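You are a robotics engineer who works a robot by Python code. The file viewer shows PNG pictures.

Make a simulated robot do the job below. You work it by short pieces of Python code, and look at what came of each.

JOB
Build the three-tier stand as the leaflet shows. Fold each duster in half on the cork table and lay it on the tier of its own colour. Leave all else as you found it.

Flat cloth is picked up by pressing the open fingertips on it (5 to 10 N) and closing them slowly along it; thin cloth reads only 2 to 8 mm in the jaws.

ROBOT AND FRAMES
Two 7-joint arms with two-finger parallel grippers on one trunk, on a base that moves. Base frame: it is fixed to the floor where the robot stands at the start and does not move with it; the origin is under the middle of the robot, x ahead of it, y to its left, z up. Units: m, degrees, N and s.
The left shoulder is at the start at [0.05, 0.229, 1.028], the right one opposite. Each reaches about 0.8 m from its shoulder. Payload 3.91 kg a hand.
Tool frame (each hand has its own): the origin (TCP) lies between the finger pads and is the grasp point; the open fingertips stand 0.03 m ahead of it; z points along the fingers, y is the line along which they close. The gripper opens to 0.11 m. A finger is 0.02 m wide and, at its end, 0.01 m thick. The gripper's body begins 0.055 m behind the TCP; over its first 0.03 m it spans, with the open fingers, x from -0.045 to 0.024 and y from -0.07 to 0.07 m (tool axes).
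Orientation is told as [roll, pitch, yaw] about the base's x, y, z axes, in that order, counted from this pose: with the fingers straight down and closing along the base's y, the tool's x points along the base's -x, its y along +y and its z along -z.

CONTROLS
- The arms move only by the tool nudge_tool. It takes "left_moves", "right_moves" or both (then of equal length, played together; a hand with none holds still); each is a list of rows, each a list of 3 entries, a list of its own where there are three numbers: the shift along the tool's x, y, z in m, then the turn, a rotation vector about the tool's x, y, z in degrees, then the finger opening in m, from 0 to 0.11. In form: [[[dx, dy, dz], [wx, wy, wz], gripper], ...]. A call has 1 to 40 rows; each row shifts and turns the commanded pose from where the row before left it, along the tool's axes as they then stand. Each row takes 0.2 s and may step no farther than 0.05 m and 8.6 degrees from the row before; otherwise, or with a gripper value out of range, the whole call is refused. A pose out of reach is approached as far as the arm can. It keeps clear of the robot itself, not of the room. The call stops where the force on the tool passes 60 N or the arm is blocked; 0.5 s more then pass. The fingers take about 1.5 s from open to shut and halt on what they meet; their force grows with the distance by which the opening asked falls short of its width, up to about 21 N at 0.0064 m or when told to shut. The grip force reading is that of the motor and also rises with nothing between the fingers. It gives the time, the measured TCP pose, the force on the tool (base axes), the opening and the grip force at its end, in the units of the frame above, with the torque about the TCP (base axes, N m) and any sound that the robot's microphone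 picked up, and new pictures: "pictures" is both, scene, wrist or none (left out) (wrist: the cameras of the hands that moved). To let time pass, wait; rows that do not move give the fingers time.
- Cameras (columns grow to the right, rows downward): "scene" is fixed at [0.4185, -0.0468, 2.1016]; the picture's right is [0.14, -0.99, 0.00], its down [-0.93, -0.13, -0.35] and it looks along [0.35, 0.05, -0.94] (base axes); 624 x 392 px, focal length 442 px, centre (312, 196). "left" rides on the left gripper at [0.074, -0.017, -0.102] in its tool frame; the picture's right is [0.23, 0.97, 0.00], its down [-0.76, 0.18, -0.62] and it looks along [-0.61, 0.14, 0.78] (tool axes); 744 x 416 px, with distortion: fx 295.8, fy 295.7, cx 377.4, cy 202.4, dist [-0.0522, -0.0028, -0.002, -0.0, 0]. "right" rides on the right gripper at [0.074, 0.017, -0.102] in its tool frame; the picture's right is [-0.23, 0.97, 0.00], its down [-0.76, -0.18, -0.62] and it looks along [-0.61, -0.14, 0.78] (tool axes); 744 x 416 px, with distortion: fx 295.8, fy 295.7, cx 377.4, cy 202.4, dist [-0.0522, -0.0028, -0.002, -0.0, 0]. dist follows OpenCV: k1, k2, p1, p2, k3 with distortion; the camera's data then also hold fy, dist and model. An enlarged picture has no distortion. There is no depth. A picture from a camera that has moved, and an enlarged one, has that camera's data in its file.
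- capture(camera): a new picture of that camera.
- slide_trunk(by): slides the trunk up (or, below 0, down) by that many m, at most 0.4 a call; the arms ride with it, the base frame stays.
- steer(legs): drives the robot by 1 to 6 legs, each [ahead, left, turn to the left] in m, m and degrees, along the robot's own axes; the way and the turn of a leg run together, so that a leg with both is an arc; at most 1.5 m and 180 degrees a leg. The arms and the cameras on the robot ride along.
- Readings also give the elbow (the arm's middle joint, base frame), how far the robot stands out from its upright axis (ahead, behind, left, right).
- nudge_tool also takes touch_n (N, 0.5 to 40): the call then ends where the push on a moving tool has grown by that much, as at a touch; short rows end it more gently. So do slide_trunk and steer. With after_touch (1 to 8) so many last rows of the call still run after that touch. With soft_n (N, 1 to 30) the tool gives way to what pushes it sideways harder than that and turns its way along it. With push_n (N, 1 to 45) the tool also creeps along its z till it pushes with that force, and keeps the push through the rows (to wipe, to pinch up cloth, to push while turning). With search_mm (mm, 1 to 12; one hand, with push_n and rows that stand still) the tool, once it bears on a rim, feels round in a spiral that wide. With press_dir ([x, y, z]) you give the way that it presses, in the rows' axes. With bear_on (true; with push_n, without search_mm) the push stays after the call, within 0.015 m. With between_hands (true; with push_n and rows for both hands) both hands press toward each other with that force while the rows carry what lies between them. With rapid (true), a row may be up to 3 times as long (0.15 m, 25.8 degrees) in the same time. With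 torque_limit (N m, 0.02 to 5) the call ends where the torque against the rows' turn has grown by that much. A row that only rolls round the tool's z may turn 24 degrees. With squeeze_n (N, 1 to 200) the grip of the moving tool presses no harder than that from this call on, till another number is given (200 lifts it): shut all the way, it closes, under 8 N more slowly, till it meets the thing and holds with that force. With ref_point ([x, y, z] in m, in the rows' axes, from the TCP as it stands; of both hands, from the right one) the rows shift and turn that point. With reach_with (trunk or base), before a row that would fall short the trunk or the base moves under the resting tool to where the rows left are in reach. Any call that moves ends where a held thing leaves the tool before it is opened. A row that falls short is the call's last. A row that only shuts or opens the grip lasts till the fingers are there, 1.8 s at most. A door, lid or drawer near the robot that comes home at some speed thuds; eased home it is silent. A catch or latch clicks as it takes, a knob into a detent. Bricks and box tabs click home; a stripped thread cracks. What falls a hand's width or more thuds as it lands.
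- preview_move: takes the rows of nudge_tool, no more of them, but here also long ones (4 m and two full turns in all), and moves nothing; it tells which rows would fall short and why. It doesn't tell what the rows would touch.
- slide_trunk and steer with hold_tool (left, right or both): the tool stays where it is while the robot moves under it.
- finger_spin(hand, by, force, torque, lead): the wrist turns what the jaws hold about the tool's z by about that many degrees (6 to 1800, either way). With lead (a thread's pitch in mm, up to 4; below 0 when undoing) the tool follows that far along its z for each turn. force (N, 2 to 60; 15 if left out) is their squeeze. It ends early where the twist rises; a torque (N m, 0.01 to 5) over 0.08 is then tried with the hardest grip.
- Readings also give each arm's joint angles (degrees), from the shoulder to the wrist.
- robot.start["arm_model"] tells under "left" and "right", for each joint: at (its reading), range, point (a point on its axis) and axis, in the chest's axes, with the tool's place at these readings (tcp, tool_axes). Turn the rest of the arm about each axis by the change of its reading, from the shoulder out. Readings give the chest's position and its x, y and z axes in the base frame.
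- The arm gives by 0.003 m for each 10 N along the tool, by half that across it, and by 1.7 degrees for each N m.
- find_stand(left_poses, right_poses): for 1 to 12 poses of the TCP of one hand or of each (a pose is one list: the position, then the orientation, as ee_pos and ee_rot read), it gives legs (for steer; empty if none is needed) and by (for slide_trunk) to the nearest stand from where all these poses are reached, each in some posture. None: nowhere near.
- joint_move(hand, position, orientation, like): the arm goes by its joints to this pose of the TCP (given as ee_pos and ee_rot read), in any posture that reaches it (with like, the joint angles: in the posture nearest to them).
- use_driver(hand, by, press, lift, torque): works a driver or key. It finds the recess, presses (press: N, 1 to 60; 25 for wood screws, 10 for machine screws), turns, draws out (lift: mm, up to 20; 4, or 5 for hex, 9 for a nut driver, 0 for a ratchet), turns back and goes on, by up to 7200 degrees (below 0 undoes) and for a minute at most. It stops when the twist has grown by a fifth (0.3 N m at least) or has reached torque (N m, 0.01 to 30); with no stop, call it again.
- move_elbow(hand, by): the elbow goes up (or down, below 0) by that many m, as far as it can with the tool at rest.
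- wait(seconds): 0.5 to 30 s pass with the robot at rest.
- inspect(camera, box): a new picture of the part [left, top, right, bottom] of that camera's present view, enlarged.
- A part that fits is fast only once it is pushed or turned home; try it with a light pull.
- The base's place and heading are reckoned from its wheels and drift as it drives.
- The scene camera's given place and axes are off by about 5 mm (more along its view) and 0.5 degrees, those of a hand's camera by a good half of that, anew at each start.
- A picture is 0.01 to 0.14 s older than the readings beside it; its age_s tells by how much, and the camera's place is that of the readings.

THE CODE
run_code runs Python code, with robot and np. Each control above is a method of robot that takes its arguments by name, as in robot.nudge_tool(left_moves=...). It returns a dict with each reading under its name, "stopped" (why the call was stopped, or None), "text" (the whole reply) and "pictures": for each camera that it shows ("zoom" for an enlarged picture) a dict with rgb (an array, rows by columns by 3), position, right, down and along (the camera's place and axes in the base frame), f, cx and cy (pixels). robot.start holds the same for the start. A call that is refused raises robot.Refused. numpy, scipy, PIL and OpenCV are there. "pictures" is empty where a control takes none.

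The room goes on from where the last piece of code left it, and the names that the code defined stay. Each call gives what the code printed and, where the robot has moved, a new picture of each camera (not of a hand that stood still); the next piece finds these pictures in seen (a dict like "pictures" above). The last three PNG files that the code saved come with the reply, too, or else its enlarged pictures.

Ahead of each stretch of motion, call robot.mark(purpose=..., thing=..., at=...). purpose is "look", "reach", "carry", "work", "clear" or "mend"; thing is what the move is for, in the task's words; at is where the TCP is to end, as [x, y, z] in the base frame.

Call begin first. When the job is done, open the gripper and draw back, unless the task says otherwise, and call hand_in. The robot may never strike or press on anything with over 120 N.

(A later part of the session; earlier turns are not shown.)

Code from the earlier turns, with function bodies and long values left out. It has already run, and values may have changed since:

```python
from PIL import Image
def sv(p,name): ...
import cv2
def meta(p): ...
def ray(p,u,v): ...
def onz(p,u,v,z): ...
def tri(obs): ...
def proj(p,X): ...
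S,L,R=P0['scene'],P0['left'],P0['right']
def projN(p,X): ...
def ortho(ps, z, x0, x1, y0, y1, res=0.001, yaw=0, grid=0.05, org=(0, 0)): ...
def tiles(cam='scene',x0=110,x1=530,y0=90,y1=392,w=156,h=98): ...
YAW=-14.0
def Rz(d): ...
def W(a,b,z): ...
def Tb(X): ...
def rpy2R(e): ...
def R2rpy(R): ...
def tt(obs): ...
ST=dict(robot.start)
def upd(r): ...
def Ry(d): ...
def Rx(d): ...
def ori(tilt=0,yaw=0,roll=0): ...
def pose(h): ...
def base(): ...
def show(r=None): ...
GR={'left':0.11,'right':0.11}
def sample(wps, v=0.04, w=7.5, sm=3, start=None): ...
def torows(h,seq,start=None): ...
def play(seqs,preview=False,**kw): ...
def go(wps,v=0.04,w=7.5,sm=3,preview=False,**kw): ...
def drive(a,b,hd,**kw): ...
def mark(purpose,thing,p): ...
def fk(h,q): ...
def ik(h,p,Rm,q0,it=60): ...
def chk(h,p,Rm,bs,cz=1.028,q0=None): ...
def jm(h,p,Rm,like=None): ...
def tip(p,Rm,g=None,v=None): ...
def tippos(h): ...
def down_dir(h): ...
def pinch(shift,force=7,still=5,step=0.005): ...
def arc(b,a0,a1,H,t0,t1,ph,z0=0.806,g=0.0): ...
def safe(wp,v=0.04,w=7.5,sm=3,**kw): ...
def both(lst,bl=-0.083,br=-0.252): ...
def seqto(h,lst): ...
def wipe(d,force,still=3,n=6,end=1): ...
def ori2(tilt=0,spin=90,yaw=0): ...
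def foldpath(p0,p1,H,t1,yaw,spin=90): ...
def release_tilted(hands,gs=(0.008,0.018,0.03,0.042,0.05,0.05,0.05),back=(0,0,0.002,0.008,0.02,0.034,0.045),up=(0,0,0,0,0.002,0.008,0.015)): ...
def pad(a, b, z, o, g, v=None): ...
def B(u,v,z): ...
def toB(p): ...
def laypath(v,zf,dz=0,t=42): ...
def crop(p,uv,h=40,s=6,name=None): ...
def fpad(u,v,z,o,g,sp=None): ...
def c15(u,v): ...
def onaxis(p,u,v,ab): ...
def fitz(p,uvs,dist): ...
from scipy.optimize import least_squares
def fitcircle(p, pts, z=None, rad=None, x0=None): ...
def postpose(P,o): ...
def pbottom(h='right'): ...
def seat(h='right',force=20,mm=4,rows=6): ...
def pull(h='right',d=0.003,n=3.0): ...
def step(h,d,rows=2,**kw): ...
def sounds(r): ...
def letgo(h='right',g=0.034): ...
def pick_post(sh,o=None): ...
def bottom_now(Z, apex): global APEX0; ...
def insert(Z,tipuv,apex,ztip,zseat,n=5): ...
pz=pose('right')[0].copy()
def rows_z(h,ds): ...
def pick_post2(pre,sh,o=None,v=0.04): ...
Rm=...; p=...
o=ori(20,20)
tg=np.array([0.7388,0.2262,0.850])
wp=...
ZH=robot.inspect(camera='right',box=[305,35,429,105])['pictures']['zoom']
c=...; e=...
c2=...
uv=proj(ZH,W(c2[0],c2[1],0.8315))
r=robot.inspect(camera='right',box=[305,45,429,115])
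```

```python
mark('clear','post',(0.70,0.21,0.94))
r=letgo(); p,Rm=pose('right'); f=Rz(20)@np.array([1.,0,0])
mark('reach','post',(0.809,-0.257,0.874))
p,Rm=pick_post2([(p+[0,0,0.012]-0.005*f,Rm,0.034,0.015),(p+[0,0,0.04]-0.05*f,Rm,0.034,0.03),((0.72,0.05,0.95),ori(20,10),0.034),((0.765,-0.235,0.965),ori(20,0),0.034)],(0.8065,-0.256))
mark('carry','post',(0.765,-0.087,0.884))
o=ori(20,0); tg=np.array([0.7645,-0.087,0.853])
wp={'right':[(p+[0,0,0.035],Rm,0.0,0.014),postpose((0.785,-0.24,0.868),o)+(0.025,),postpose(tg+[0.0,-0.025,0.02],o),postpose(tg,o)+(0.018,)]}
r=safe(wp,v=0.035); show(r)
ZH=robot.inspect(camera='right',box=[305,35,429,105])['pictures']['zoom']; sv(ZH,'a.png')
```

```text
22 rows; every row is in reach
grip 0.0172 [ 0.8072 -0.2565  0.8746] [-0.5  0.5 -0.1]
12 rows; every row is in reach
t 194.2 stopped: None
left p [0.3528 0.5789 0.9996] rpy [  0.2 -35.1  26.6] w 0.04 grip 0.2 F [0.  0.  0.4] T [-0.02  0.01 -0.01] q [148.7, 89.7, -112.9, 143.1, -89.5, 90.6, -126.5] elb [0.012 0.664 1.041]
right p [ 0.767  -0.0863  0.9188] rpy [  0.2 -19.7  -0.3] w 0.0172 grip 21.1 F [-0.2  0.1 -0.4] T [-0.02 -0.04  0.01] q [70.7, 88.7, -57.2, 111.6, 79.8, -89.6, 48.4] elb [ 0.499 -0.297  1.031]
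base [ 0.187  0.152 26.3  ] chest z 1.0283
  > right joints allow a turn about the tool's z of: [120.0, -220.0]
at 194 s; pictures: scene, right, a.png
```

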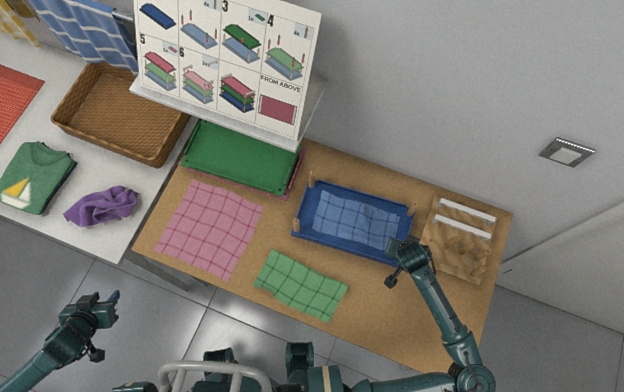

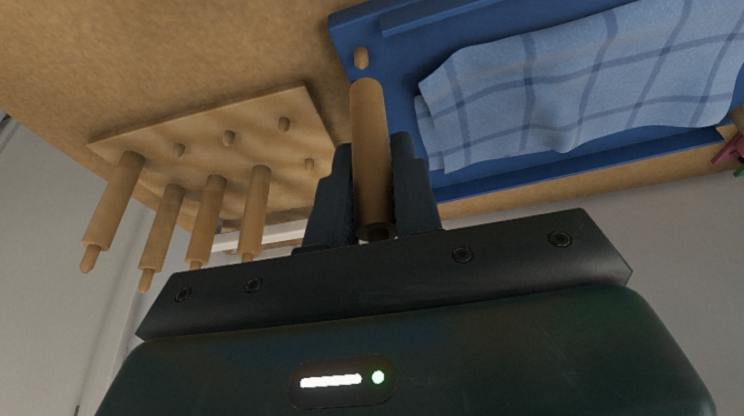

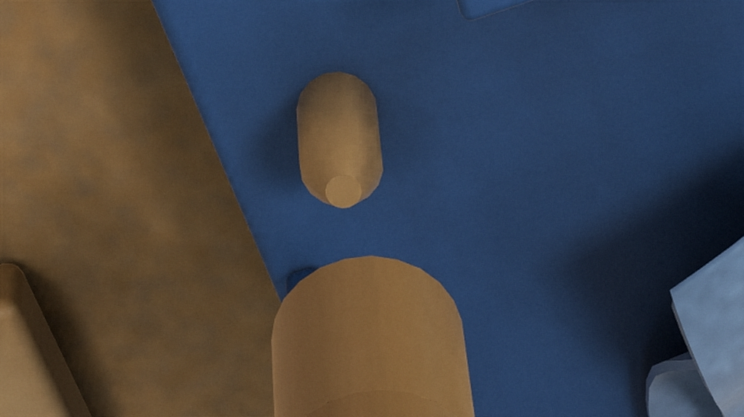

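```python
mark('work','post',(0.764,-0.088,0.883))
zb=insert(ZH,(343,190),(370,256),0.8315,0.8168)
r=robot.inspect(camera='right',box=[305,45,429,115]); sv(r['pictures']['zoom'],'a.png')
```

```text
pin [ 0.7634 -0.0876  0.8315] bottom [ 0.7655 -0.0868  0.8527] shift [-0.0021 -0.0008]
bottom z 0.8178 (seat 0.8168) dev [ 0.0006 -0.0005] F [-0.5  0.2  0.2] stopped in row 8 (right hand): the force on the tool changed by as much as was asked; the commanded pose now lies on the row's line, as far along as the tool got []
at 197 s; pictures: scene, right, a.png
```

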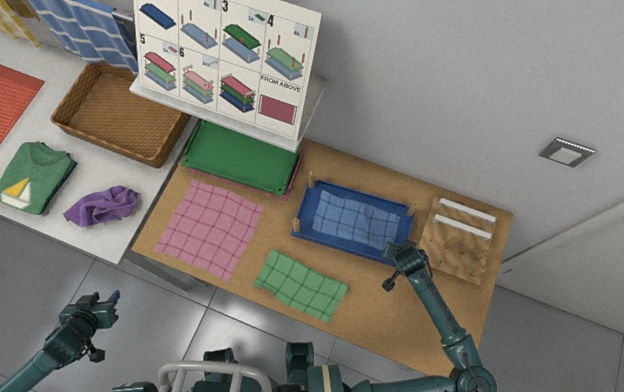

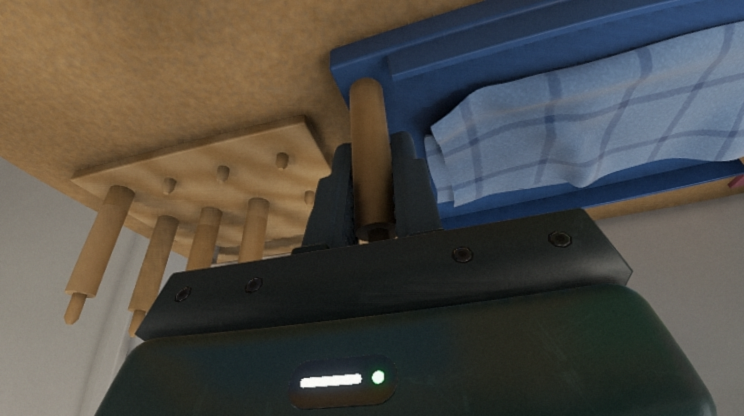

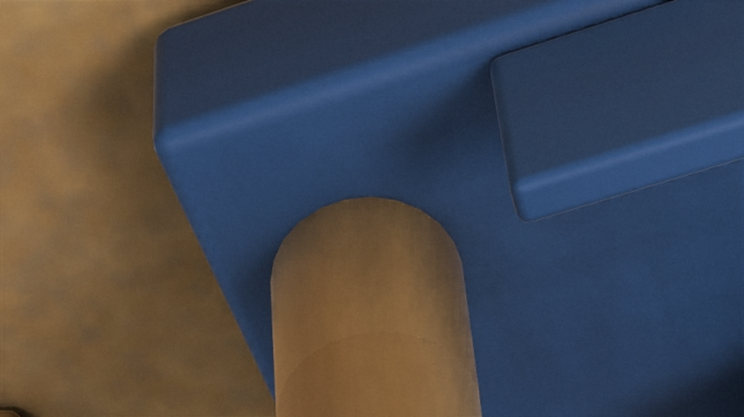

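```python
mark('clear','post',(0.68,-0.02,0.985))
r=letgo(); p,Rm=pose('right')
r=safe({'right':[(p+[-0.005,0,0.012],Rm,0.034,0.015),(p+[-0.05,0,0.05],Rm,0.034,0.03),((0.66,0.05,0.985),ori(35,22),0.03)]}); 
mark('reach','green tray',(0.89,0.5,0.865))
r=drive(0.193,0.335,3); show(r)
L20,R20=seen['left'],seen['right']
T3=tiles(x0=120,x1=440,y0=85,y1=290)
Image.fromarray(ortho(T3,0.826,0.70,1.05,0.2,0.85,res=0.0006,yaw=YAW)).save('c.png')
```

```text
9 rows; every row is in reach
t 201.6 stopped: None
left p [0.5118 0.6682 0.9994] rpy [  0.1 -35.    3.7] w 0.04 grip 0.0 F [0.1 0.2 0.3] T [-0.02  0.04 -0.02] q [148.7, 89.7, -112.9, 143.1, -89.5, 90.6, -126.5] elb [0.23  0.879 1.041]
right p [0.5876 0.0618 0.9844] rpy [ -0.1 -35.   -0.8] w 0.0312 grip 0.0 F [0.2 0.4 0.1] T [-0.04  0.04  0.  ] q [76.2, 78.9, -46.3, 139.3, 79.8, -95.5, 60.1] elb [ 0.353 -0.185  1.024]
base [0.196 0.338 3.5  ] chest z 1.0281
at 202 s; pictures: scene, right, left, c.png
```

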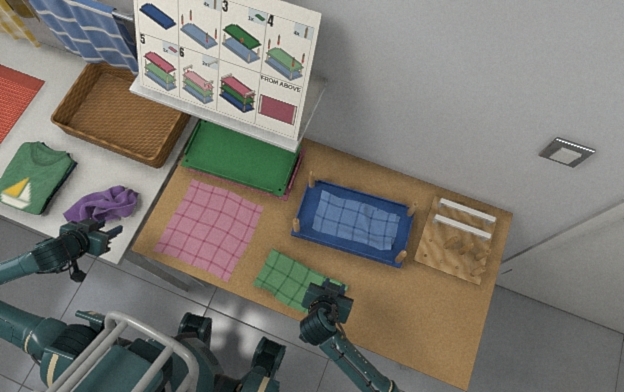

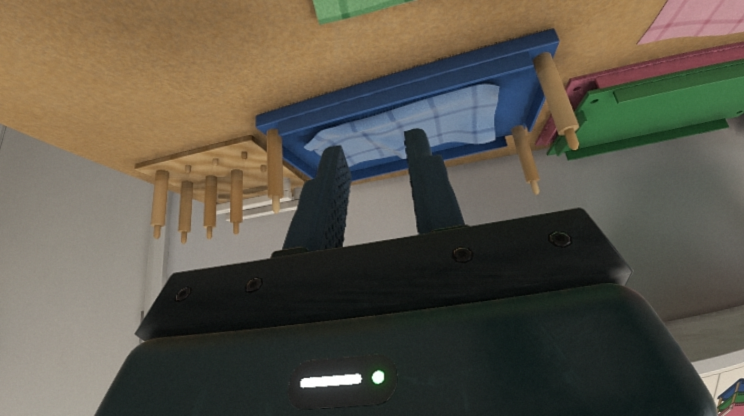

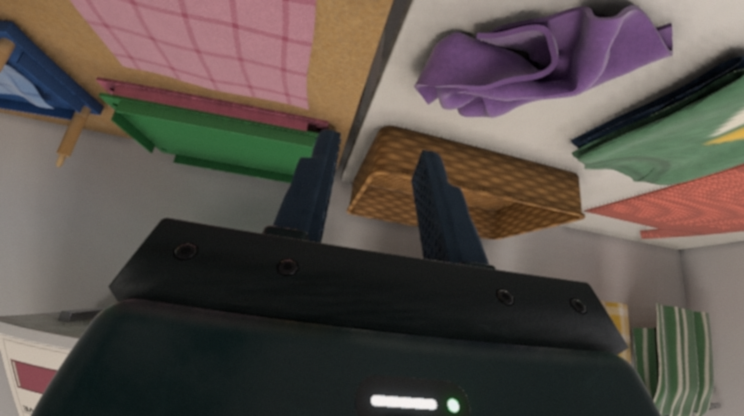

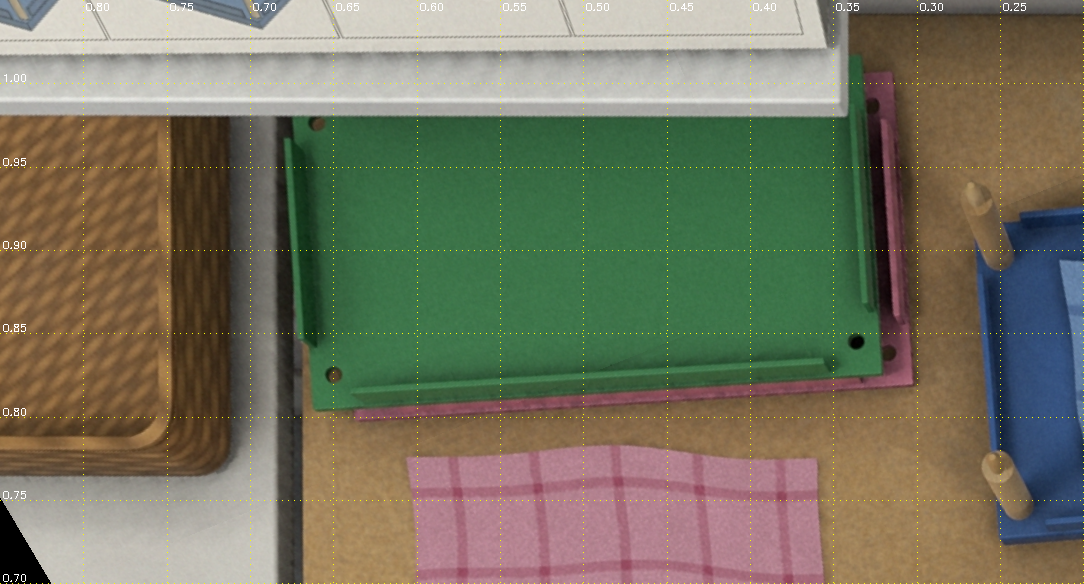

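```python
r=robot.inspect(camera='left',box=[260,90,440,230]); ZL20=r['pictures']['zoom']; sv(ZL20,'a.png')
uv=proj(S,W(0.787,0.753,0.826)); print(uv)
print('basket top corner',tt([(S,*uv),(L20,374,172)]))
for z in(0.87,0.88,0.89,0.90): print(z,Tb(onz(L20,374,172,z)),Tb(onz(L20,348,208,z)),Tb(onz(S,*uv,z)))
print('bottom',Tb(onz(L20,385,126,0.803)),Tb(onz(S,*proj(S,W(0.769,0.717,0.826)),0.80)))
r=robot.inspect(camera='right',box=[500,20,744,210]); ZR20=r['pictures']['zoom']; sv(ZR20,'b.png')
r=robot.inspect(camera='left',box=[40,60,220,180]); ZL20b=r['pictures']['zoom']; sv(ZL20b,'c.png')
```

```text
[152.5125 159.9037]
basket top corner (array([0.7934, 0.8263, 0.7658]), array([0.0387, 0.0387]))
0.87 [0.5975 0.7389 0.87  ] [0.8124 0.8265 0.87  ] [0.7743 0.729  0.87  ]
0.88 [0.5776 0.7256 0.88  ] [0.78   0.8081 0.88  ] [0.7714 0.7235 0.88  ]
0.89 [0.5577 0.7123 0.89  ] [0.7476 0.7897 0.89  ] [0.7685 0.7181 0.89  ]
0.9 [0.5377 0.699  0.9   ] [0.7151 0.7714 0.9   ] [0.7656 0.7126 0.9   ]
bottom [0.5753 0.7319 0.803 ] [0.7762 0.7305 0.8   ]
at 202 s; pictures: a.png, b.png, c.png
```

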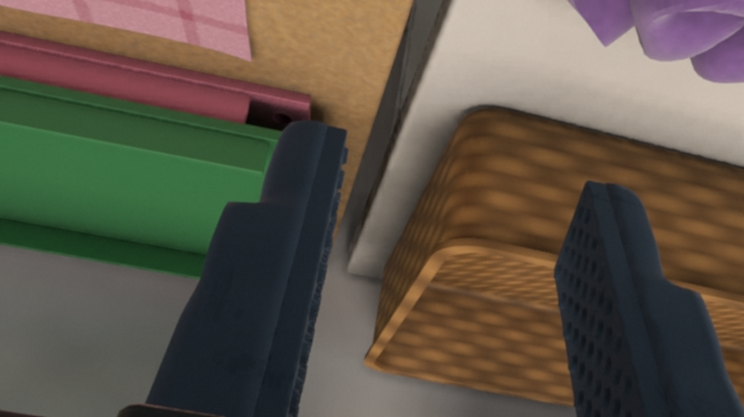

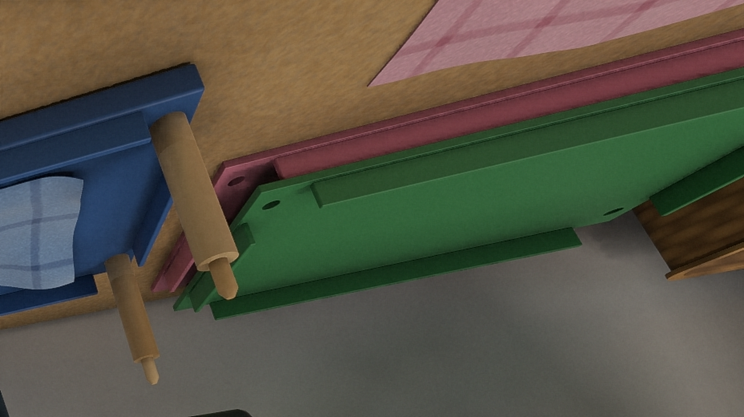

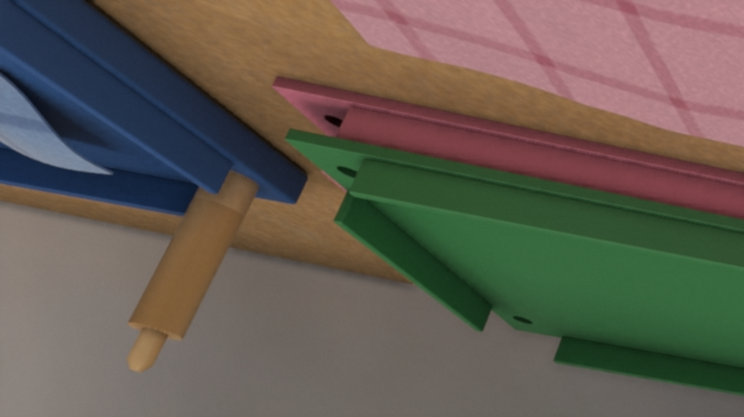

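```python
L20=robot.capture(camera='left')['pictures']['left']; R20=robot.capture(camera='right')['pictures']['right']
print('basket top corner',tt([(S,*uv),(ZL20,440,246)]))
for z in(0.86,0.87,0.88,0.89): print(z,Tb(onz(ZL20,440,246,z)),Tb(onz(ZL20,366,360,z)),Tb(onz(S,*uv,z)))
print('back corner',tt([(ZL20,366,360),(ZR20,668,277)]))
print('bottom',Tb(onz(ZL20,470,107,0.803)))
print('green FR hole',tt([(ZR20,271,205),(ZL20b,348,172)]),'pink FR hole',tt([(ZR20,236,181),(ZL20b,335,121)]))
print('green FR corner',tt([(ZR20,259,193),(ZL20b,287,138)]),'post FL/BL?',tt([(ZR20,154,383),(ZL20b,137,369)]))
for z in(0.829,0.833): print(z,'R cam: FR',Tb(onz(ZR20,271,205,z)),'BL',Tb(onz(ZR20,614,211,z)),'L cam: FR',Tb(onz(ZL20b,348,172,z)),'BR',Tb(onz(ZL20b,522,320,z)))
print('FL post foot R cam',Tb(onz(ZR20,167,122,0.817)),'tips',Tb(onz(ZR20,231,297,0.928)),Tb(onz(ZR20,154,383,0.928)))
```

```text
basket top corner (array([0.7692, 0.7161, 0.885 ]), array([0.0041, 0.0041]))
0.86 [0.8231 0.7225 0.86  ] [1.0932 0.7243 0.86  ] [0.7772 0.7344 0.86  ]
0.87 [0.7996 0.7181 0.87  ] [1.0548 0.7199 0.87  ] [0.7743 0.729  0.87  ]
0.88 [0.776  0.7138 0.88  ] [1.0164 0.7154 0.88  ] [0.7714 0.7235 0.88  ]
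0.89 [0.7524 0.7094 0.89  ] [0.978  0.7109 0.89  ] [0.7685 0.7181 0.89  ]
back corner (array([1.035 , 0.7175, 0.8763]), array([0.0011, 0.0011]))
bottom [0.7739 0.7184 0.803 ]
green FR hole (array([0.8454, 0.3241, 0.8302]), array([0.0024, 0.0024])) pink FR hole (array([0.8462, 0.3097, 0.8058]), array([0.0025, 0.0025]))
green FR corner (array([0.8285, 0.3092, 0.8286]), array([0.0023, 0.0023])) post FL/BL? (array([0.9038, 0.2399, 0.9258]), array([0.003, 0.003]))
0.829 R cam: FR [0.8426 0.3228 0.829 ] BL [0.9786 0.6466 0.829 ] L cam: FR [0.8537 0.3191 0.829 ] BR [1.0112 0.3293 0.829 ]
0.833 R cam: FR [0.8351 0.3179 0.833 ] BL [0.9682 0.6351 0.833 ] L cam: FR [0.845  0.3252 0.833 ] BR [0.9996 0.3352 0.833 ]
FL post foot R cam [0.7463 0.2286 0.817 ] tips [0.7361 0.2227 0.928 ] [0.8815 0.2319 0.928 ]
at 202 s; pictures: none, as the robot has not moved
```

```python
def frame(c,yaw):
    return lambda u,v,z: np.r_[np.array(c)+(Rz(yaw)@np.array([u,v,0]))[:2],z]
G=frame((0.913,0.4846),2.9); o=ori(37,2.9)
wp={'left':[((0.66,0.65,0.985),ori(37,3),0.03),tip(G(-0.05,0.166,0.93),o,0.03),tip(G(-0.012,0.166,0.885),o,0.03,0.025)],
    'right':[((0.64,0.30,1.0),ori(37,3),0.03),tip(G(-0.06,-0.166,0.955),o,0.03),tip(G(-0.012,-0.168,0.885),o,0.03,0.025)]}
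s=sample(wp)
# clearance of the right hand and its camera from the near left post
def handpts(p,Rm,h):
    pts=[[x,y,z] for x in(-0.045,-0.01,0.024) for y in np.linspace(-0.07,0.07,7) for z in(-0.055,-0.085,-0.12)]
    cy=0.017 if h=='right' else -0.017
    pts+=[[0.074+a,cy+b,-0.102+c] for a in(-0.018,0.018) for b in(-0.018,0.018) for c in(-0.025,0.012)]
    pts+=[[x,y,z] for x in(-0.01,0.01) for y in(-0.03,-0.015,0.015,0.03) for z in(0.03,0,-0.03)]
    return p+np.array(pts)@Rm.T
def clear_post(seq,h,ab,ztop):
    best=9
    for p,Rm,g in seq:
        P=handpts(p,Rm,h); d=np.hypot(np.linalg.norm(P[:,:2]-ab,axis=1),np.maximum(0,P[:,2]-ztop)); best=min(best,d.min())
    return best
print('FL',clear_post(s['right'],'right',np.array([0.745,0.228]),0.93),'BL',clear_post(s['right'],'right',np.array([0.895,0.238]),0.93))
fin=[tip(G(0.006,-0.168,0.842),o,0.03)]; print('at grip',clear_post(fin,'right',np.array([0.895,0.238]),0.93))
play(s,preview=True)
```

```text
FL 0.05942907546832341 BL 0.03873658787508015
at grip 0.009972799622421457
17 rows; every row is in reach
at 202 s; pictures: scene
```

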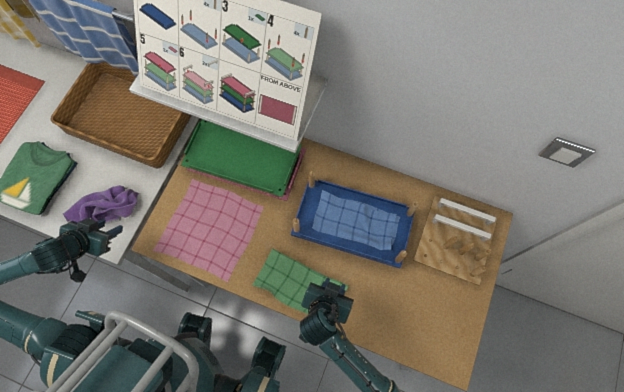

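```python
Zw=robot.inspect(camera='scene',box=[90,240,310,392])['pictures']['zoom']; sv(Zw,'a.png')
for z in(0.1,0.2,0.3): print(z,[Tb(onz(S,u,v,z)) for u,v in[(186,314),(212,318),(261,338),(285,345)]])
print(ST['stands out'])
G=frame((0.913,0.4846),2.9)
for bs in[(0.196,0.46,3),(0.196,0.44,5)]:
  for h,v in(('left',0.115),('right',-0.115)):
    chk(h,G(-0.091,v,0.865),ori2(0,90,2.9),bs,q0=[98,10,-110,38,-70,84,-64] if h=='left' else [90,5,-90,40,90,-90,-57])
r=robot.find_stand(left_poses=[list(W(*G(-0.091,0.115,0.865)))+list(R2rpy(Rz(YAW)@ori2(0,90,2.9)))],right_poses=[list(W(*G(-0.091,-0.115,0.865)))+list(R2rpy(Rz(YAW)@ori2(0,90,2.9)))]); print(r['text'])
```

```text
0.1 [array([0.3953, 0.6448, 0.1   ]), array([0.4229, 0.5311, 0.1   ]), array([0.4272, 0.2974, 0.1   ]), array([0.4397, 0.19  , 0.1   ])]
0.2 [array([0.3964, 0.6154, 0.2   ]), array([0.4226, 0.5074, 0.2   ]), array([0.4267, 0.2853, 0.2   ]), array([0.4386, 0.1833, 0.2   ])]
0.3 [array([0.3975, 0.5859, 0.3   ]), array([0.4223, 0.4836, 0.3   ]), array([0.4262, 0.2733, 0.3   ]), array([0.4375, 0.1766, 0.3   ])]
[0.4, 0.3, 0.6, 0.6]
left [0.816 0.595 0.865] err 0.0000 q [  96.    6. -100.   37.  -79.   89.  -59.] elb [0.54 0.72 1.06] wr [0.82 0.59 1.06]
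right [0.828 0.365 0.865] err 0.0000 q [ 92.  10. -88.  41.  90. -93. -59.] elb [0.57 0.22 1.04] wr [0.83 0.37 1.06]
left [0.816 0.595 0.865] err 0.0000 q [  95.    4. -100.   33.  -79.   89.  -63.] elb [0.53 0.7  1.05] wr [0.82 0.59 1.06]
right [0.828 0.365 0.865] err 0.0000 q [ 92.  11. -89.  43.  90. -93. -56.] elb [0.58 0.2  1.04] wr [0.83 0.37 1.06]
legs: None
by: None
at 202 s; pictures: scene, a.png
```

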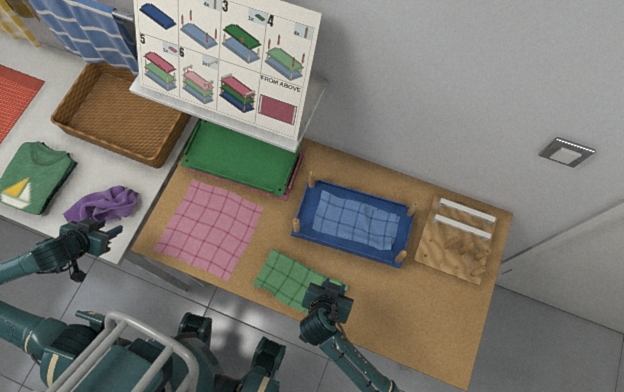

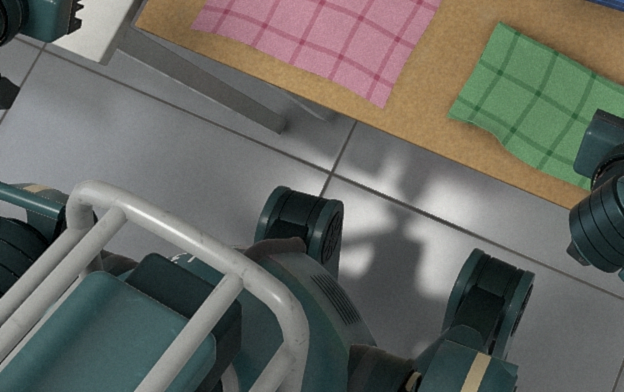

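```python
mark('reach','green tray',G(-0.091,0,0.865))
r=drive(0.196,0.44,5); show(r)
o=ori2(0,90,2.9)
wp={'left':[((0.66,0.66,0.985),ori2(18,45,3),0.03),tip(G(-0.12,0.115,0.915),ori2(3,84,3),0.03),tip(G(-0.095,0.115,0.885),o,0.03,0.025)],
    'right':[((0.66,0.29,0.995),ori2(18,45,3),0.03),tip(G(-0.125,-0.115,0.925),ori2(3,84,3),0.03),tip(G(-0.095,-0.115,0.885),o,0.03,0.025)]}
s=sample(wp,w=8.2); print('FL',clear_post(s['right'],'right',np.array([0.745,0.228]),0.93),'BL',clear_post(s['right'],'right',np.array([0.895,0.238]),0.93))
r=safe(wp,w=8.2); show(r)
```

```text
t 203.3 stopped: None
left p [0.5021 0.7779 0.9996] rpy [  0.1 -35.1   5.1] w 0.04 grip 0.0 F [0.  0.  0.4] T [-0.    0.02 -0.01] q [148.7, 89.7, -112.9, 143.1, -89.5, 90.5, -126.5] elb [0.216 0.982 1.041]
right p [0.5934 0.1735 0.9841] rpy [  0.  -35.    0.7] w 0.0312 grip 0.2 F [ 0.   0.  -0.1] T [-0.    0.01  0.02] q [76.3, 78.8, -46.3, 139.2, 79.8, -95.5, 60.1] elb [ 0.366 -0.079  1.024]
base [0.194 0.44  4.9  ] chest z 1.0284
FL 0.0692997056650715 BL 0.10552595418683003
16 rows; every row is in reach
t 206.9 stopped: None
left p [0.8117 0.5952 0.9147] rpy [ 0.2  0.  92.8] w 0.031 grip 0.0 F [-0.2  0.4  0.1] T [-0.04 -0.03  0.01] q [104.3, 2.3, -114.5, 32.6, -62.3, 90.0, -64.9] elb [0.528 0.692 1.097]
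right p [0.8241 0.3662 0.915 ] rpy [ 0.1  0.  92.9] w 0.0312 grip 0.0 F [-0.1  0.2 -0.1] T [-0.02 -0.03 -0.01] q [93.9, 10.1, -79.4, 41.6, 84.2, -100.5, -56.7] elb [0.575 0.208 1.053]
base [0.194 0.44  5.   ] chest z 1.028
  > left joints allow a turn about the tool's z of: [100.0, -240.0]
  > right joints allow a turn about the tool's z of: [230.0, -110.0]
at 207 s; pictures: scene, right, left
```

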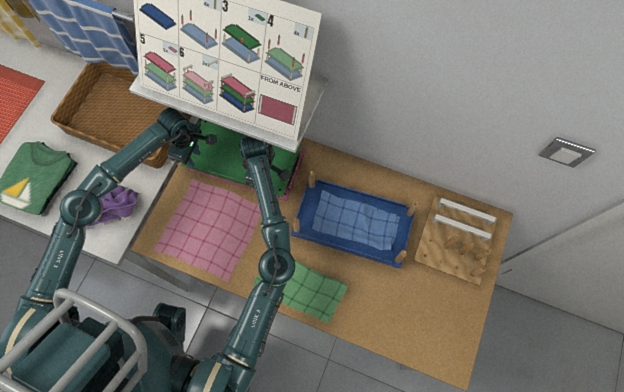

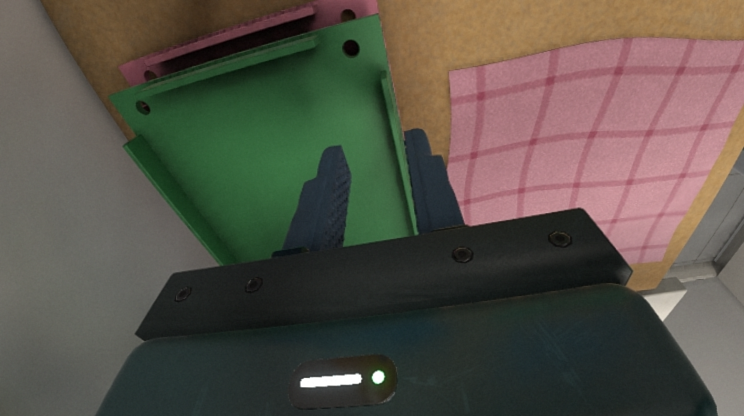

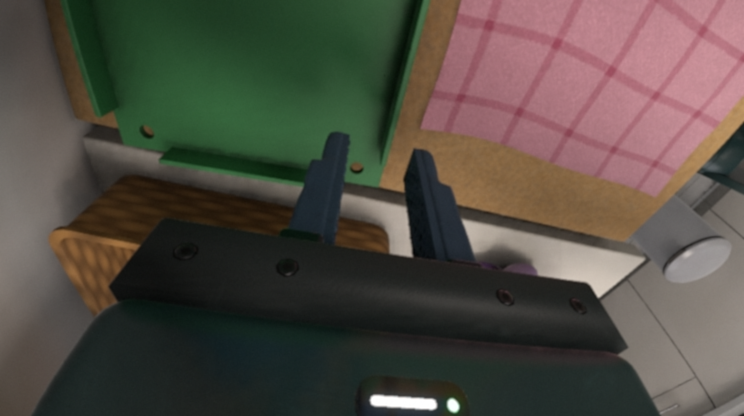

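```python
def zoom(cam,box,name=None):
    z=robot.inspect(camera=cam,box=box)['pictures']['zoom']
    if name: sv(z,name)
    return z
ZRa=zoom('right',[110,0,460,196],'a.png'); ZLa=zoom('left',[110,30,460,226],'b.png')
```

```text
at 207 s; pictures: a.png, b.png
```

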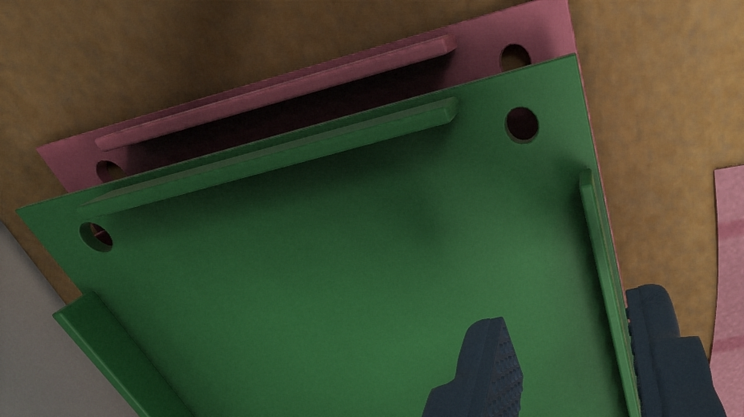

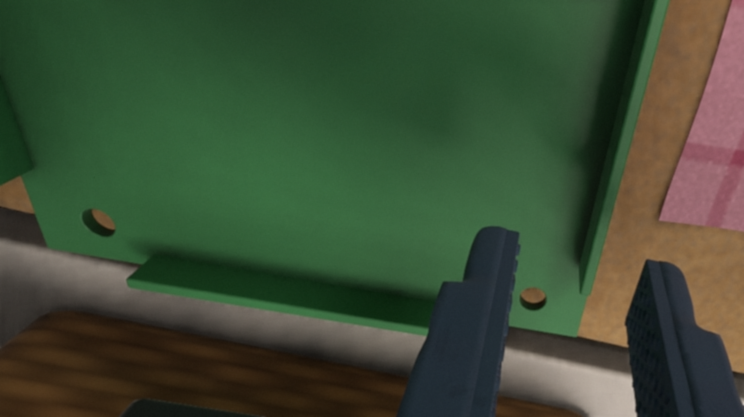

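```python
zr,hr=fitz(ZRa,[(521,125),(96,237)],0.151); zl,hl=fitz(ZLa,[(533,298),(99,222)],0.151)
print(zr,hr,zl,hl)
print('span',np.linalg.norm((hl[0]-hr[0])[:2]),'yaw R',np.degrees(np.arctan2(*(hr[1]-hr[0])[[1,0]])),'yaw L',np.degrees(np.arctan2(*(hl[1]-hl[0])[[1,0]])),'yaw LR',np.degrees(np.arctan2(-(hl[0]-hr[0])[0],(hl[0]-hr[0])[1])))
print('R rim top',Tb(onz(ZRa,586,178,zr+0.022)),Tb(onz(ZRa,626,380,zr+0.022)),'plate corner',Tb(onz(ZRa,577,55,zr)),'back corner',Tb(onz(ZRa,17,209,zr)))
print('L rim top',Tb(onz(ZLa,590,288,zl+0.022)),Tb(onz(ZLa,655,30,zl+0.022)),'plate corner',Tb(onz(ZLa,578,334,zl)))
print('hole d',np.linalg.norm(Tb(onz(ZRa,504,127,zr))-Tb(onz(ZRa,539,123,zr))))
```

```text
0.8223999999999954 [array([0.8322, 0.3258, 0.8224]), array([0.983 , 0.3337, 0.8224])] 0.8293999999999946 [array([0.8146, 0.64  , 0.8294]), array([0.9652, 0.6509, 0.8294])]
span 0.3146180295478766 yaw R 2.970400033542763 yaw L 4.163252124451917 yaw LR 3.2196081636990517
R rim top [0.8147 0.3386 0.8444] [0.8118 0.4093 0.8444] plate corner [0.8123 0.3111 0.8224] back corner [1.0023 0.3207 0.8224]
L rim top [0.7995 0.6174 0.8514] [0.8056 0.5416 0.8514] plate corner [0.7936 0.6513 0.8294]
hole d 0.010784292730611836
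at 207 s; pictures: none, as the robot has not moved
```

```python
o=ori2(0,90,3.3)
wp={'left':[tip((0.8013,0.596,0.865),o,0.026),tip((0.8013,0.596,0.8345),o,0.022,0.012)],'right':[tip((0.8142,0.368,0.865),o,0.026),tip((0.8142,0.368,0.8355),o,0.022,0.012)]}
r=safe(wp,v=0.016,sm=2); show(r)
PL,PR=pose('left'),pose('right')
r=play({'left':[(PL[0],PL[1],0.0)],'right':[(PR[0],PR[1],0.0)]}); show(r)
ZRg=zoom('right',[60,0,460,224],'a.png'); ZLg=zoom('left',[60,40,460,264])
mark('carry','green tray',B(-0.092,0,0.945))
r=safe({'left':[(PL[0]+[0,0,0.016],PL[1],0.0)],'right':[(PR[0]+[0,0,0.016],PR[1],0.0)]},v=0.005,sm=2); show(r)
ZRh=zoom('right',[60,0,460,224],'b.png'); ZLh=zoom('left',[60,40,460,264],'c.png')
```

```text
5 rows; every row is in reach
t 208.4 stopped: None
left p [0.802  0.5959 0.8644] rpy [ 0.1 -0.1 93.7] w 0.023 grip 0.0 F [0.  0.2 0.1] T [-0.03  0.    0.01] q [101.7, 6.5, -115.6, 42.9, -64.2, 82.9, -59.1] elb [0.528 0.716 1.083]
right p [0.8138 0.3672 0.8651] rpy [ 0.   0.2 93.4] w 0.0212 grip 0.0 F [-0.2 -0.   0.3] T [ 0.02 -0.04  0.  ] q [89.2, 13.7, -81.6, 49.7, 84.0, -95.8, -52.7] elb [0.574 0.188 1.027]
base [0.194 0.44  4.9  ] chest z 1.0287
  > left joints allow a turn about the tool's z of: [110.0, -240.0]
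  > right joints allow a turn about the tool's z of: [220.0, -120.0]
t 209.2 stopped: None
left p [0.802  0.5959 0.8646] rpy [ 0.  -0.1 93.7] w 0.0038 grip 21.5 F [-0.5  0.5  0.4] T [-0.04 -0.04  0.01] q [101.8, 6.6, -115.6, 43.0, -64.3, 82.9, -59.1] elb [0.529 0.716 1.084]
right p [0.8141 0.3671 0.8652] rpy [ 0.1  0.2 93.2] w 0.0038 grip 21.5 F [0.8 0.3 0.2] T [-0.01  0.01 -0.09] q [89.2, 13.6, -81.6, 49.6, 84.0, -95.9, -52.6] elb [0.574 0.188 1.027]
base [0.194 0.44  5.   ] chest z 1.0287
  > left joints allow a turn about the tool's z of: [110.0, -240.0]
  > right joints allow a turn about the tool's z of: [220.0, -120.0]
5 rows; every row is in reach
t 210.5 stopped: None
left p [0.8017 0.596  0.8799] rpy [ 0.3 -0.1 93.7] w 0.0038 grip 20.7 F [-0.9 -1.5 -2.1] T [-0.04  0.08 -0.01] q [103.0, 6.4, -115.0, 42.3, -63.8, 84.8, -59.5] elb [0.527 0.715 1.09 ]
right p [0.8136 0.3672 0.8805] rpy [ 0.5  0.2 93.2] w 0.0038 grip 20.7 F [ 0.2  1.6 -2.4] T [-0.05  0.18 -0.14] q [90.5, 13.2, -80.9, 48.8, 84.4, -97.8, -52.9] elb [0.575 0.191 1.035]
base [0.194 0.44  4.9  ] chest z 1.0287
  > left joints allow a turn about the tool's z of: [110.0, -240.0]
  > right joints allow a turn about the tool's z of: [220.0, -120.0]
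at 211 s; pictures: scene, right, left, a.png, b.png, c.png
```

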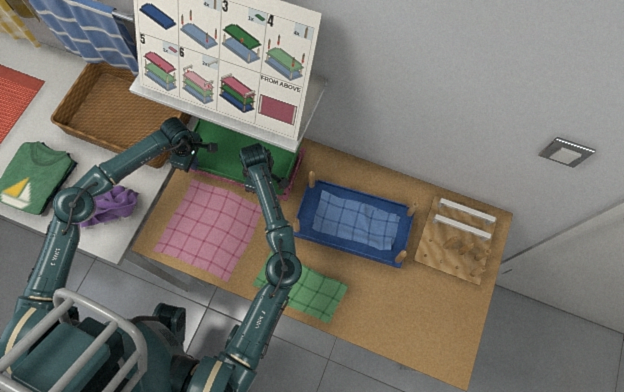

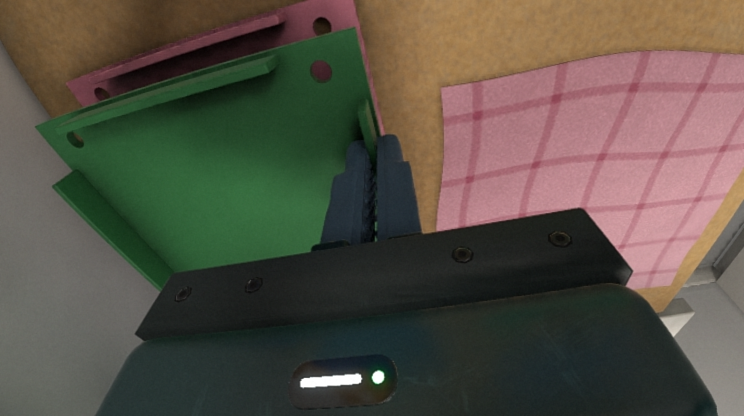

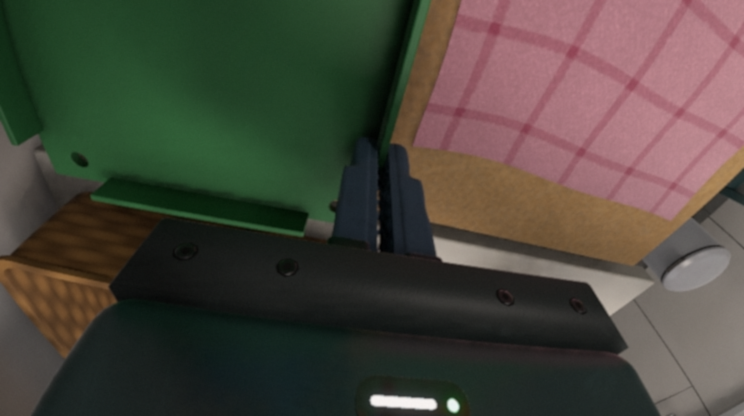

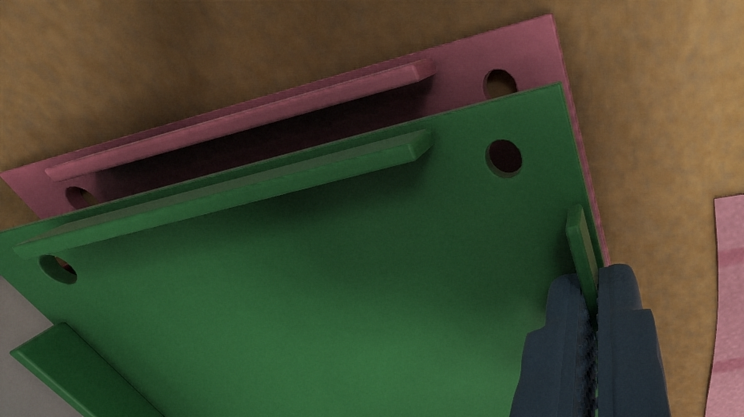

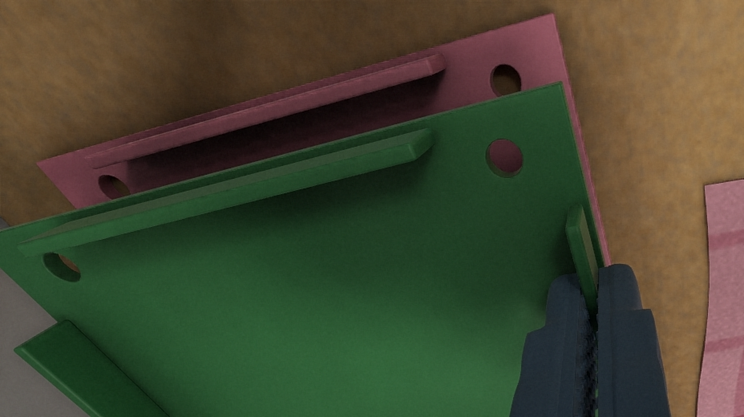

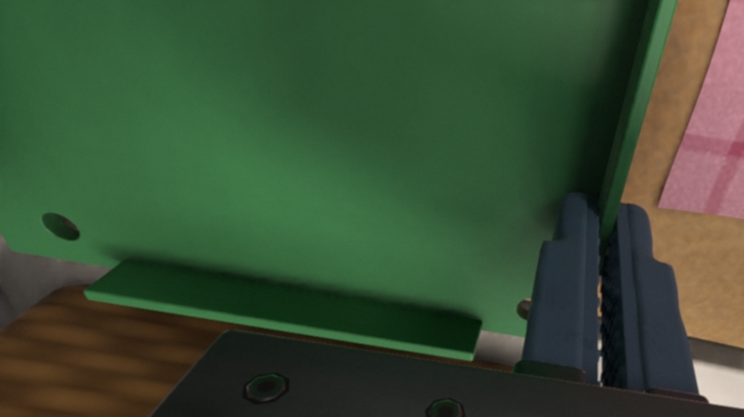

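```python
def rigid(steps,ref=None):
    # steps: list of (dpos,yaw,pitch,roll[,v]) about ref, cumulative from the present pose
    L_,R_=pose('left'),pose('right'); c=(L_[0]+R_[0])/2 if ref is None else np.array(ref,float); out={'left':[],'right':[]}
    for s_ in steps:
        Q=Rz(s_[1])@Ry(s_[2])@Rx(s_[3])
        for h,(p,Rm) in(('left',L_),('right',R_)):
            out[h].append((c+Q@(p-c)+np.array(s_[0],float),Q@Rm,GR[h])+tuple(s_[4:]))
    return out
# the tray's holes in each tool frame, before the lift
PLg,PRg=PL,PR
r=safe(rigid([((-0.045,0,0.02),0,-0.3,0),((-0.075,0,0.07),0,-0.7,0),((-0.078,-0.01,0.122),0,-0.7,0)]),v=0.02,sm=4); show(r)
T4=[zoom('scene',[280,160,384,250]),zoom('scene',[345,180,449,280])]
r=drive(0.196,0.115,4); show(r)
```

```text
12 rows; every row is in reach
t 213.3 stopped: None
left p [0.7225 0.5856 1.001 ] rpy [-0.6  0.  93.6] w 0.0038 grip 21.0 F [-0.6 -4.4 -2.6] T [ 0.08  0.11 -0.04] q [121.2, 16.9, -112.7, 68.1, -58.3, 90.0, -46.1] elb [0.481 0.767 1.178]
right p [0.7342 0.3579 1.0029] rpy [-0.5  0.  93.3] w 0.0038 grip 21.2 F [ 0.5  4.7 -2. ] T [-0.07  0.24 -0.13] q [105.1, 24.1, -83.4, 72.5, 99.3, -105.9, -37.8] elb [0.553 0.132 1.106]
base [0.194 0.44  5.   ] chest z 1.0283
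  > left joints allow a turn about the tool's z of: [130.0, -230.0]
  > right joints allow a turn about the tool's z of: [210.0, -130.0]
t 216.8 stopped: None
left p [0.7254 0.2496 1.0009] rpy [-0.6  0.  92.4] w 0.0038 grip 21.1 F [-0.6 -4.3 -2.3] T [ 0.1   0.12 -0.03] q [121.2, 16.9, -112.7, 68.1, -58.3, 90.0, -46.1] elb [0.487 0.436 1.178]
right p [0.7322 0.0217 1.003 ] rpy [-0.5  0.  92. ] w 0.0038 grip 21.1 F [ 0.3  4.6 -1.6] T [-0.06  0.21 -0.11] q [105.1, 24.1, -83.3, 72.6, 99.3, -105.9, -37.8] elb [ 0.548 -0.2    1.106]
base [0.2   0.113 3.7  ] chest z 1.0283
at 217 s; pictures: scene, right, left, 419_zoom.png, 420_zoom.png
```

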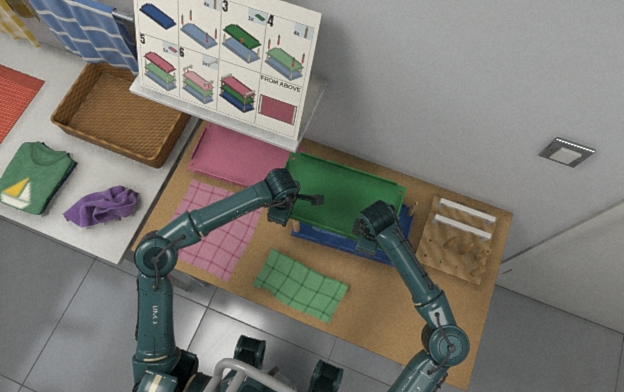

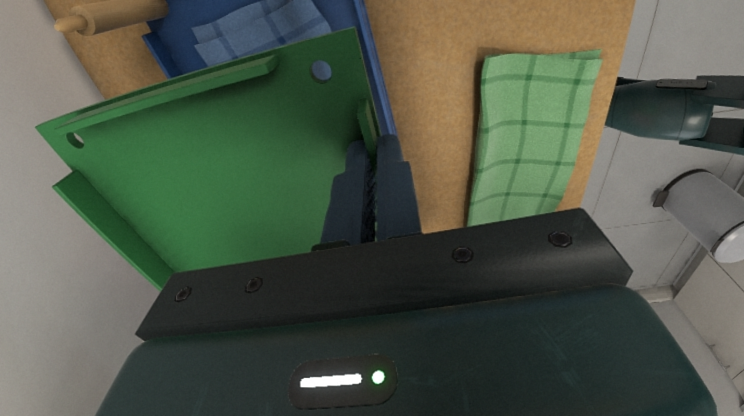

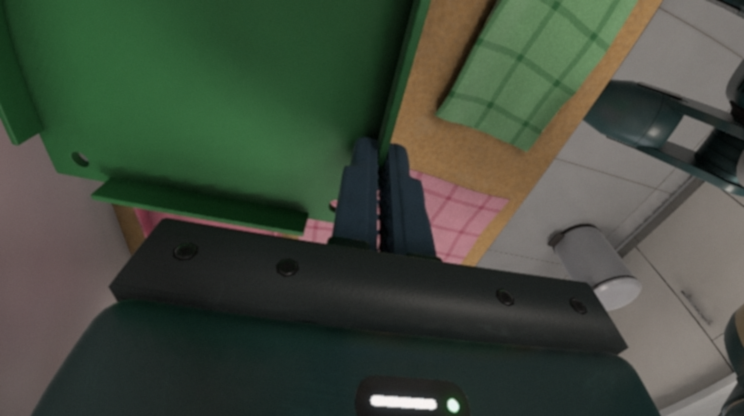

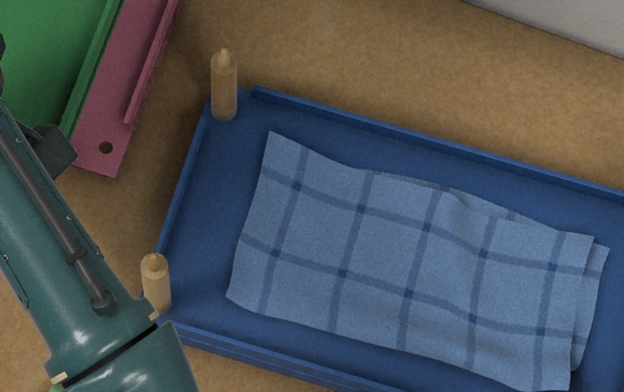

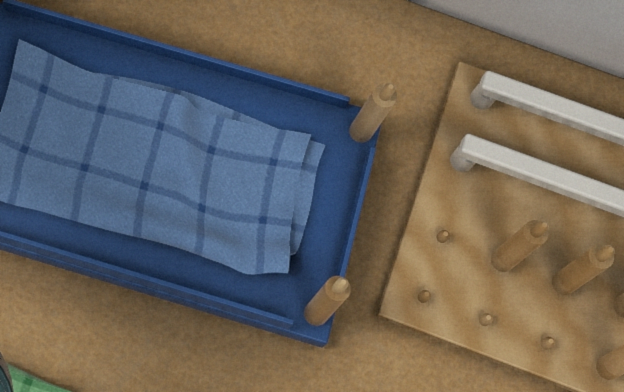

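```python
def scrop(Z,X,h=30,s=6):
    uv=proj(Z,W(*X)); im=crop(Z,uv,h,s); o_=(int(round(uv[0]))-h,int(round(uv[1]))-h); return im,o_,s
ZT=0.9285
tips={'BL':Tb(onz(T4[0],224,53,ZT)),'FL':Tb(onz(T4[0],153,259,ZT)),'BR':Tb(onz(T4[1],390,88,ZT)),'FR':Tb(onz(T4[1],343,283,ZT))}
def overlay(Z,X,h=22,s=8):
    uv=proj(Z,W(*X)); im=crop(Z,uv,h,s).copy(); c=((uv-np.round(uv)+h+0.5)*s-0.5)
    cv2.drawMarker(im,(int(round(c[0])),int(round(c[1]))),(255,0,0),cv2.MARKER_CROSS,14,1); return im
print(tips)
Image.fromarray(np.hstack([overlay(T4[0],tips['BL']),overlay(T4[0],tips['FL']),overlay(T4[1],tips['BR']),overlay(T4[1],tips['FR'])])).save('a.png')
Zh1=zoom('scene',[260,130,364,195],'b.png'); Zh2=zoom('scene',[345,165,449,230],'c.png')
```

```text
{'BL': array([0.8958, 0.2499, 0.9285]), 'FL': array([0.7458, 0.2381, 0.9285]), 'BR': array([ 0.9206, -0.0601,  0.9285]), 'FR': array([ 0.7712, -0.0725,  0.9285])}
at 217 s; pictures: a.png, b.png, c.png
```

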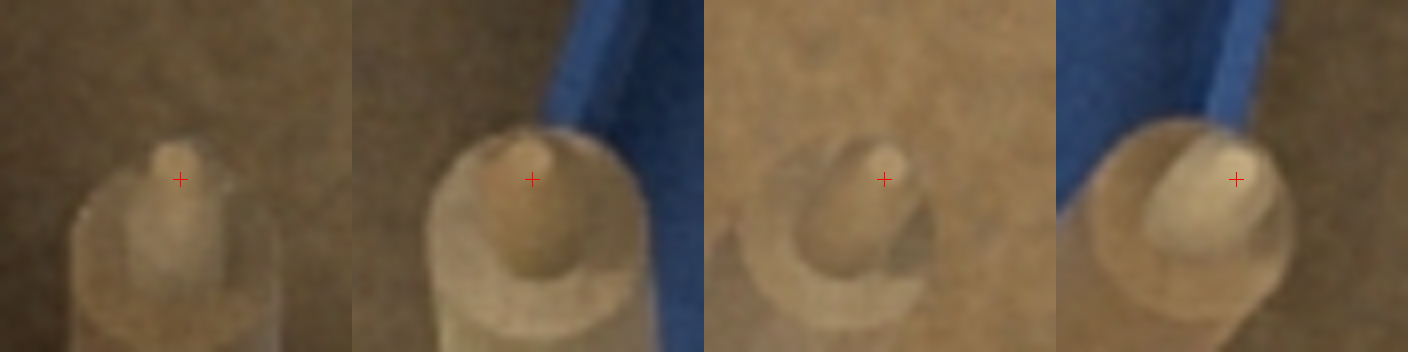

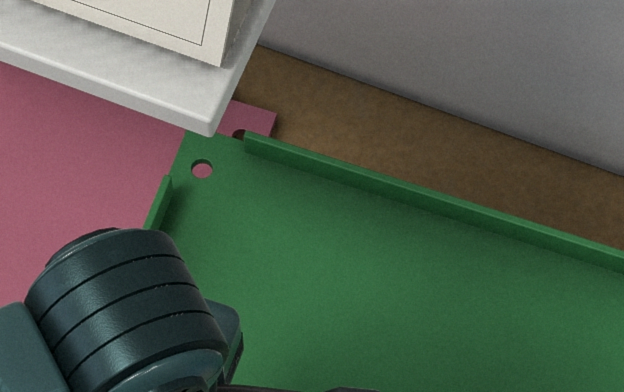

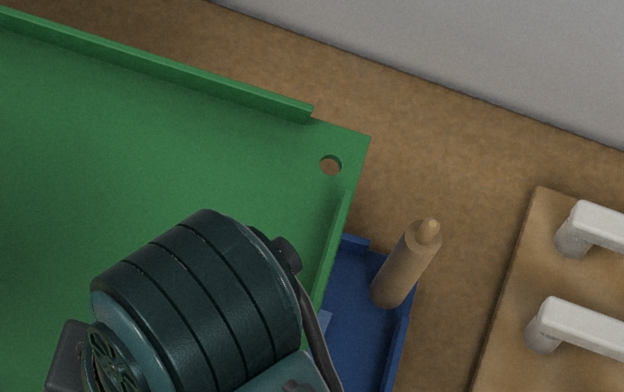

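```python
tp={'BL':(T4[0],223.5,50.9),'FL':(T4[0],152.5,256.3),'BR':(T4[1],390.1,86),'FR':(T4[1],343.2,281.3)}
for z in(0.915,0.92,0.925):
    t={k:Tb(onz(*v,z)) for k,v in tp.items()}; hL,hR=Tb(onz(Zh1,202,168.5,z+0.035)),Tb(onz(Zh2,331,165,z+0.035))
    print(z,'tips',t['BL'],t['BR'],'span %.4f %.4f'%(np.linalg.norm(t['BL']-t['BR']),np.linalg.norm(t['FL']-t['FR'])),'depth %.4f %.4f'%(np.linalg.norm(t['BL']-t['FL']),np.linalg.norm(t['BR']-t['FR'])))
    print('   holes',hL,hR,'span %.4f'%np.linalg.norm(hL-hR),'shift',((t['BL']+t['BR'])-(hL+hR))[:2]/2,'yaw',np.degrees(np.arctan2((t['BR']-t['BL'])[0],(t['BL']-t['BR'])[1])),np.degrees(np.arctan2((hR-hL)[0],(hL-hR)[1])))
Image.fromarray(np.hstack([overlay(Zh1,hL),overlay(Zh2,hR)])).save('a.png')
ZRb=zoom('right',[30,0,210,100],'b.png')
```

```text
0.915 tips [0.9027 0.253  0.915 ] [ 0.9279 -0.061   0.915 ] span 0.3151 0.3160 depth 0.1520 0.1520
   holes [0.909  0.3115 0.95  ] [ 0.9227 -0.0057  0.95  ] span 0.3175 shift [-0.0006 -0.0569] yaw 4.59368948393774 2.4610087730837247
0.92 tips [0.9006 0.2522 0.92  ] [ 0.9257 -0.0605  0.92  ] span 0.3137 0.3147 depth 0.1514 0.1513
   holes [0.9069 0.3104 0.955 ] [ 0.9205 -0.0054  0.955 ] span 0.3161 shift [-0.0005 -0.0567] yaw 4.593689483937724 2.4610087730837225
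0.925 tips [0.8986 0.2514 0.925 ] [ 0.9236 -0.06    0.925 ] span 0.3124 0.3133 depth 0.1507 0.1507
   holes [0.9048 0.3093 0.96  ] [ 0.9183 -0.0051  0.96  ] span 0.3147 shift [-0.0004 -0.0564] yaw 4.5936894839377285 2.4610087730837
at 217 s; pictures: a.png, b.png
```

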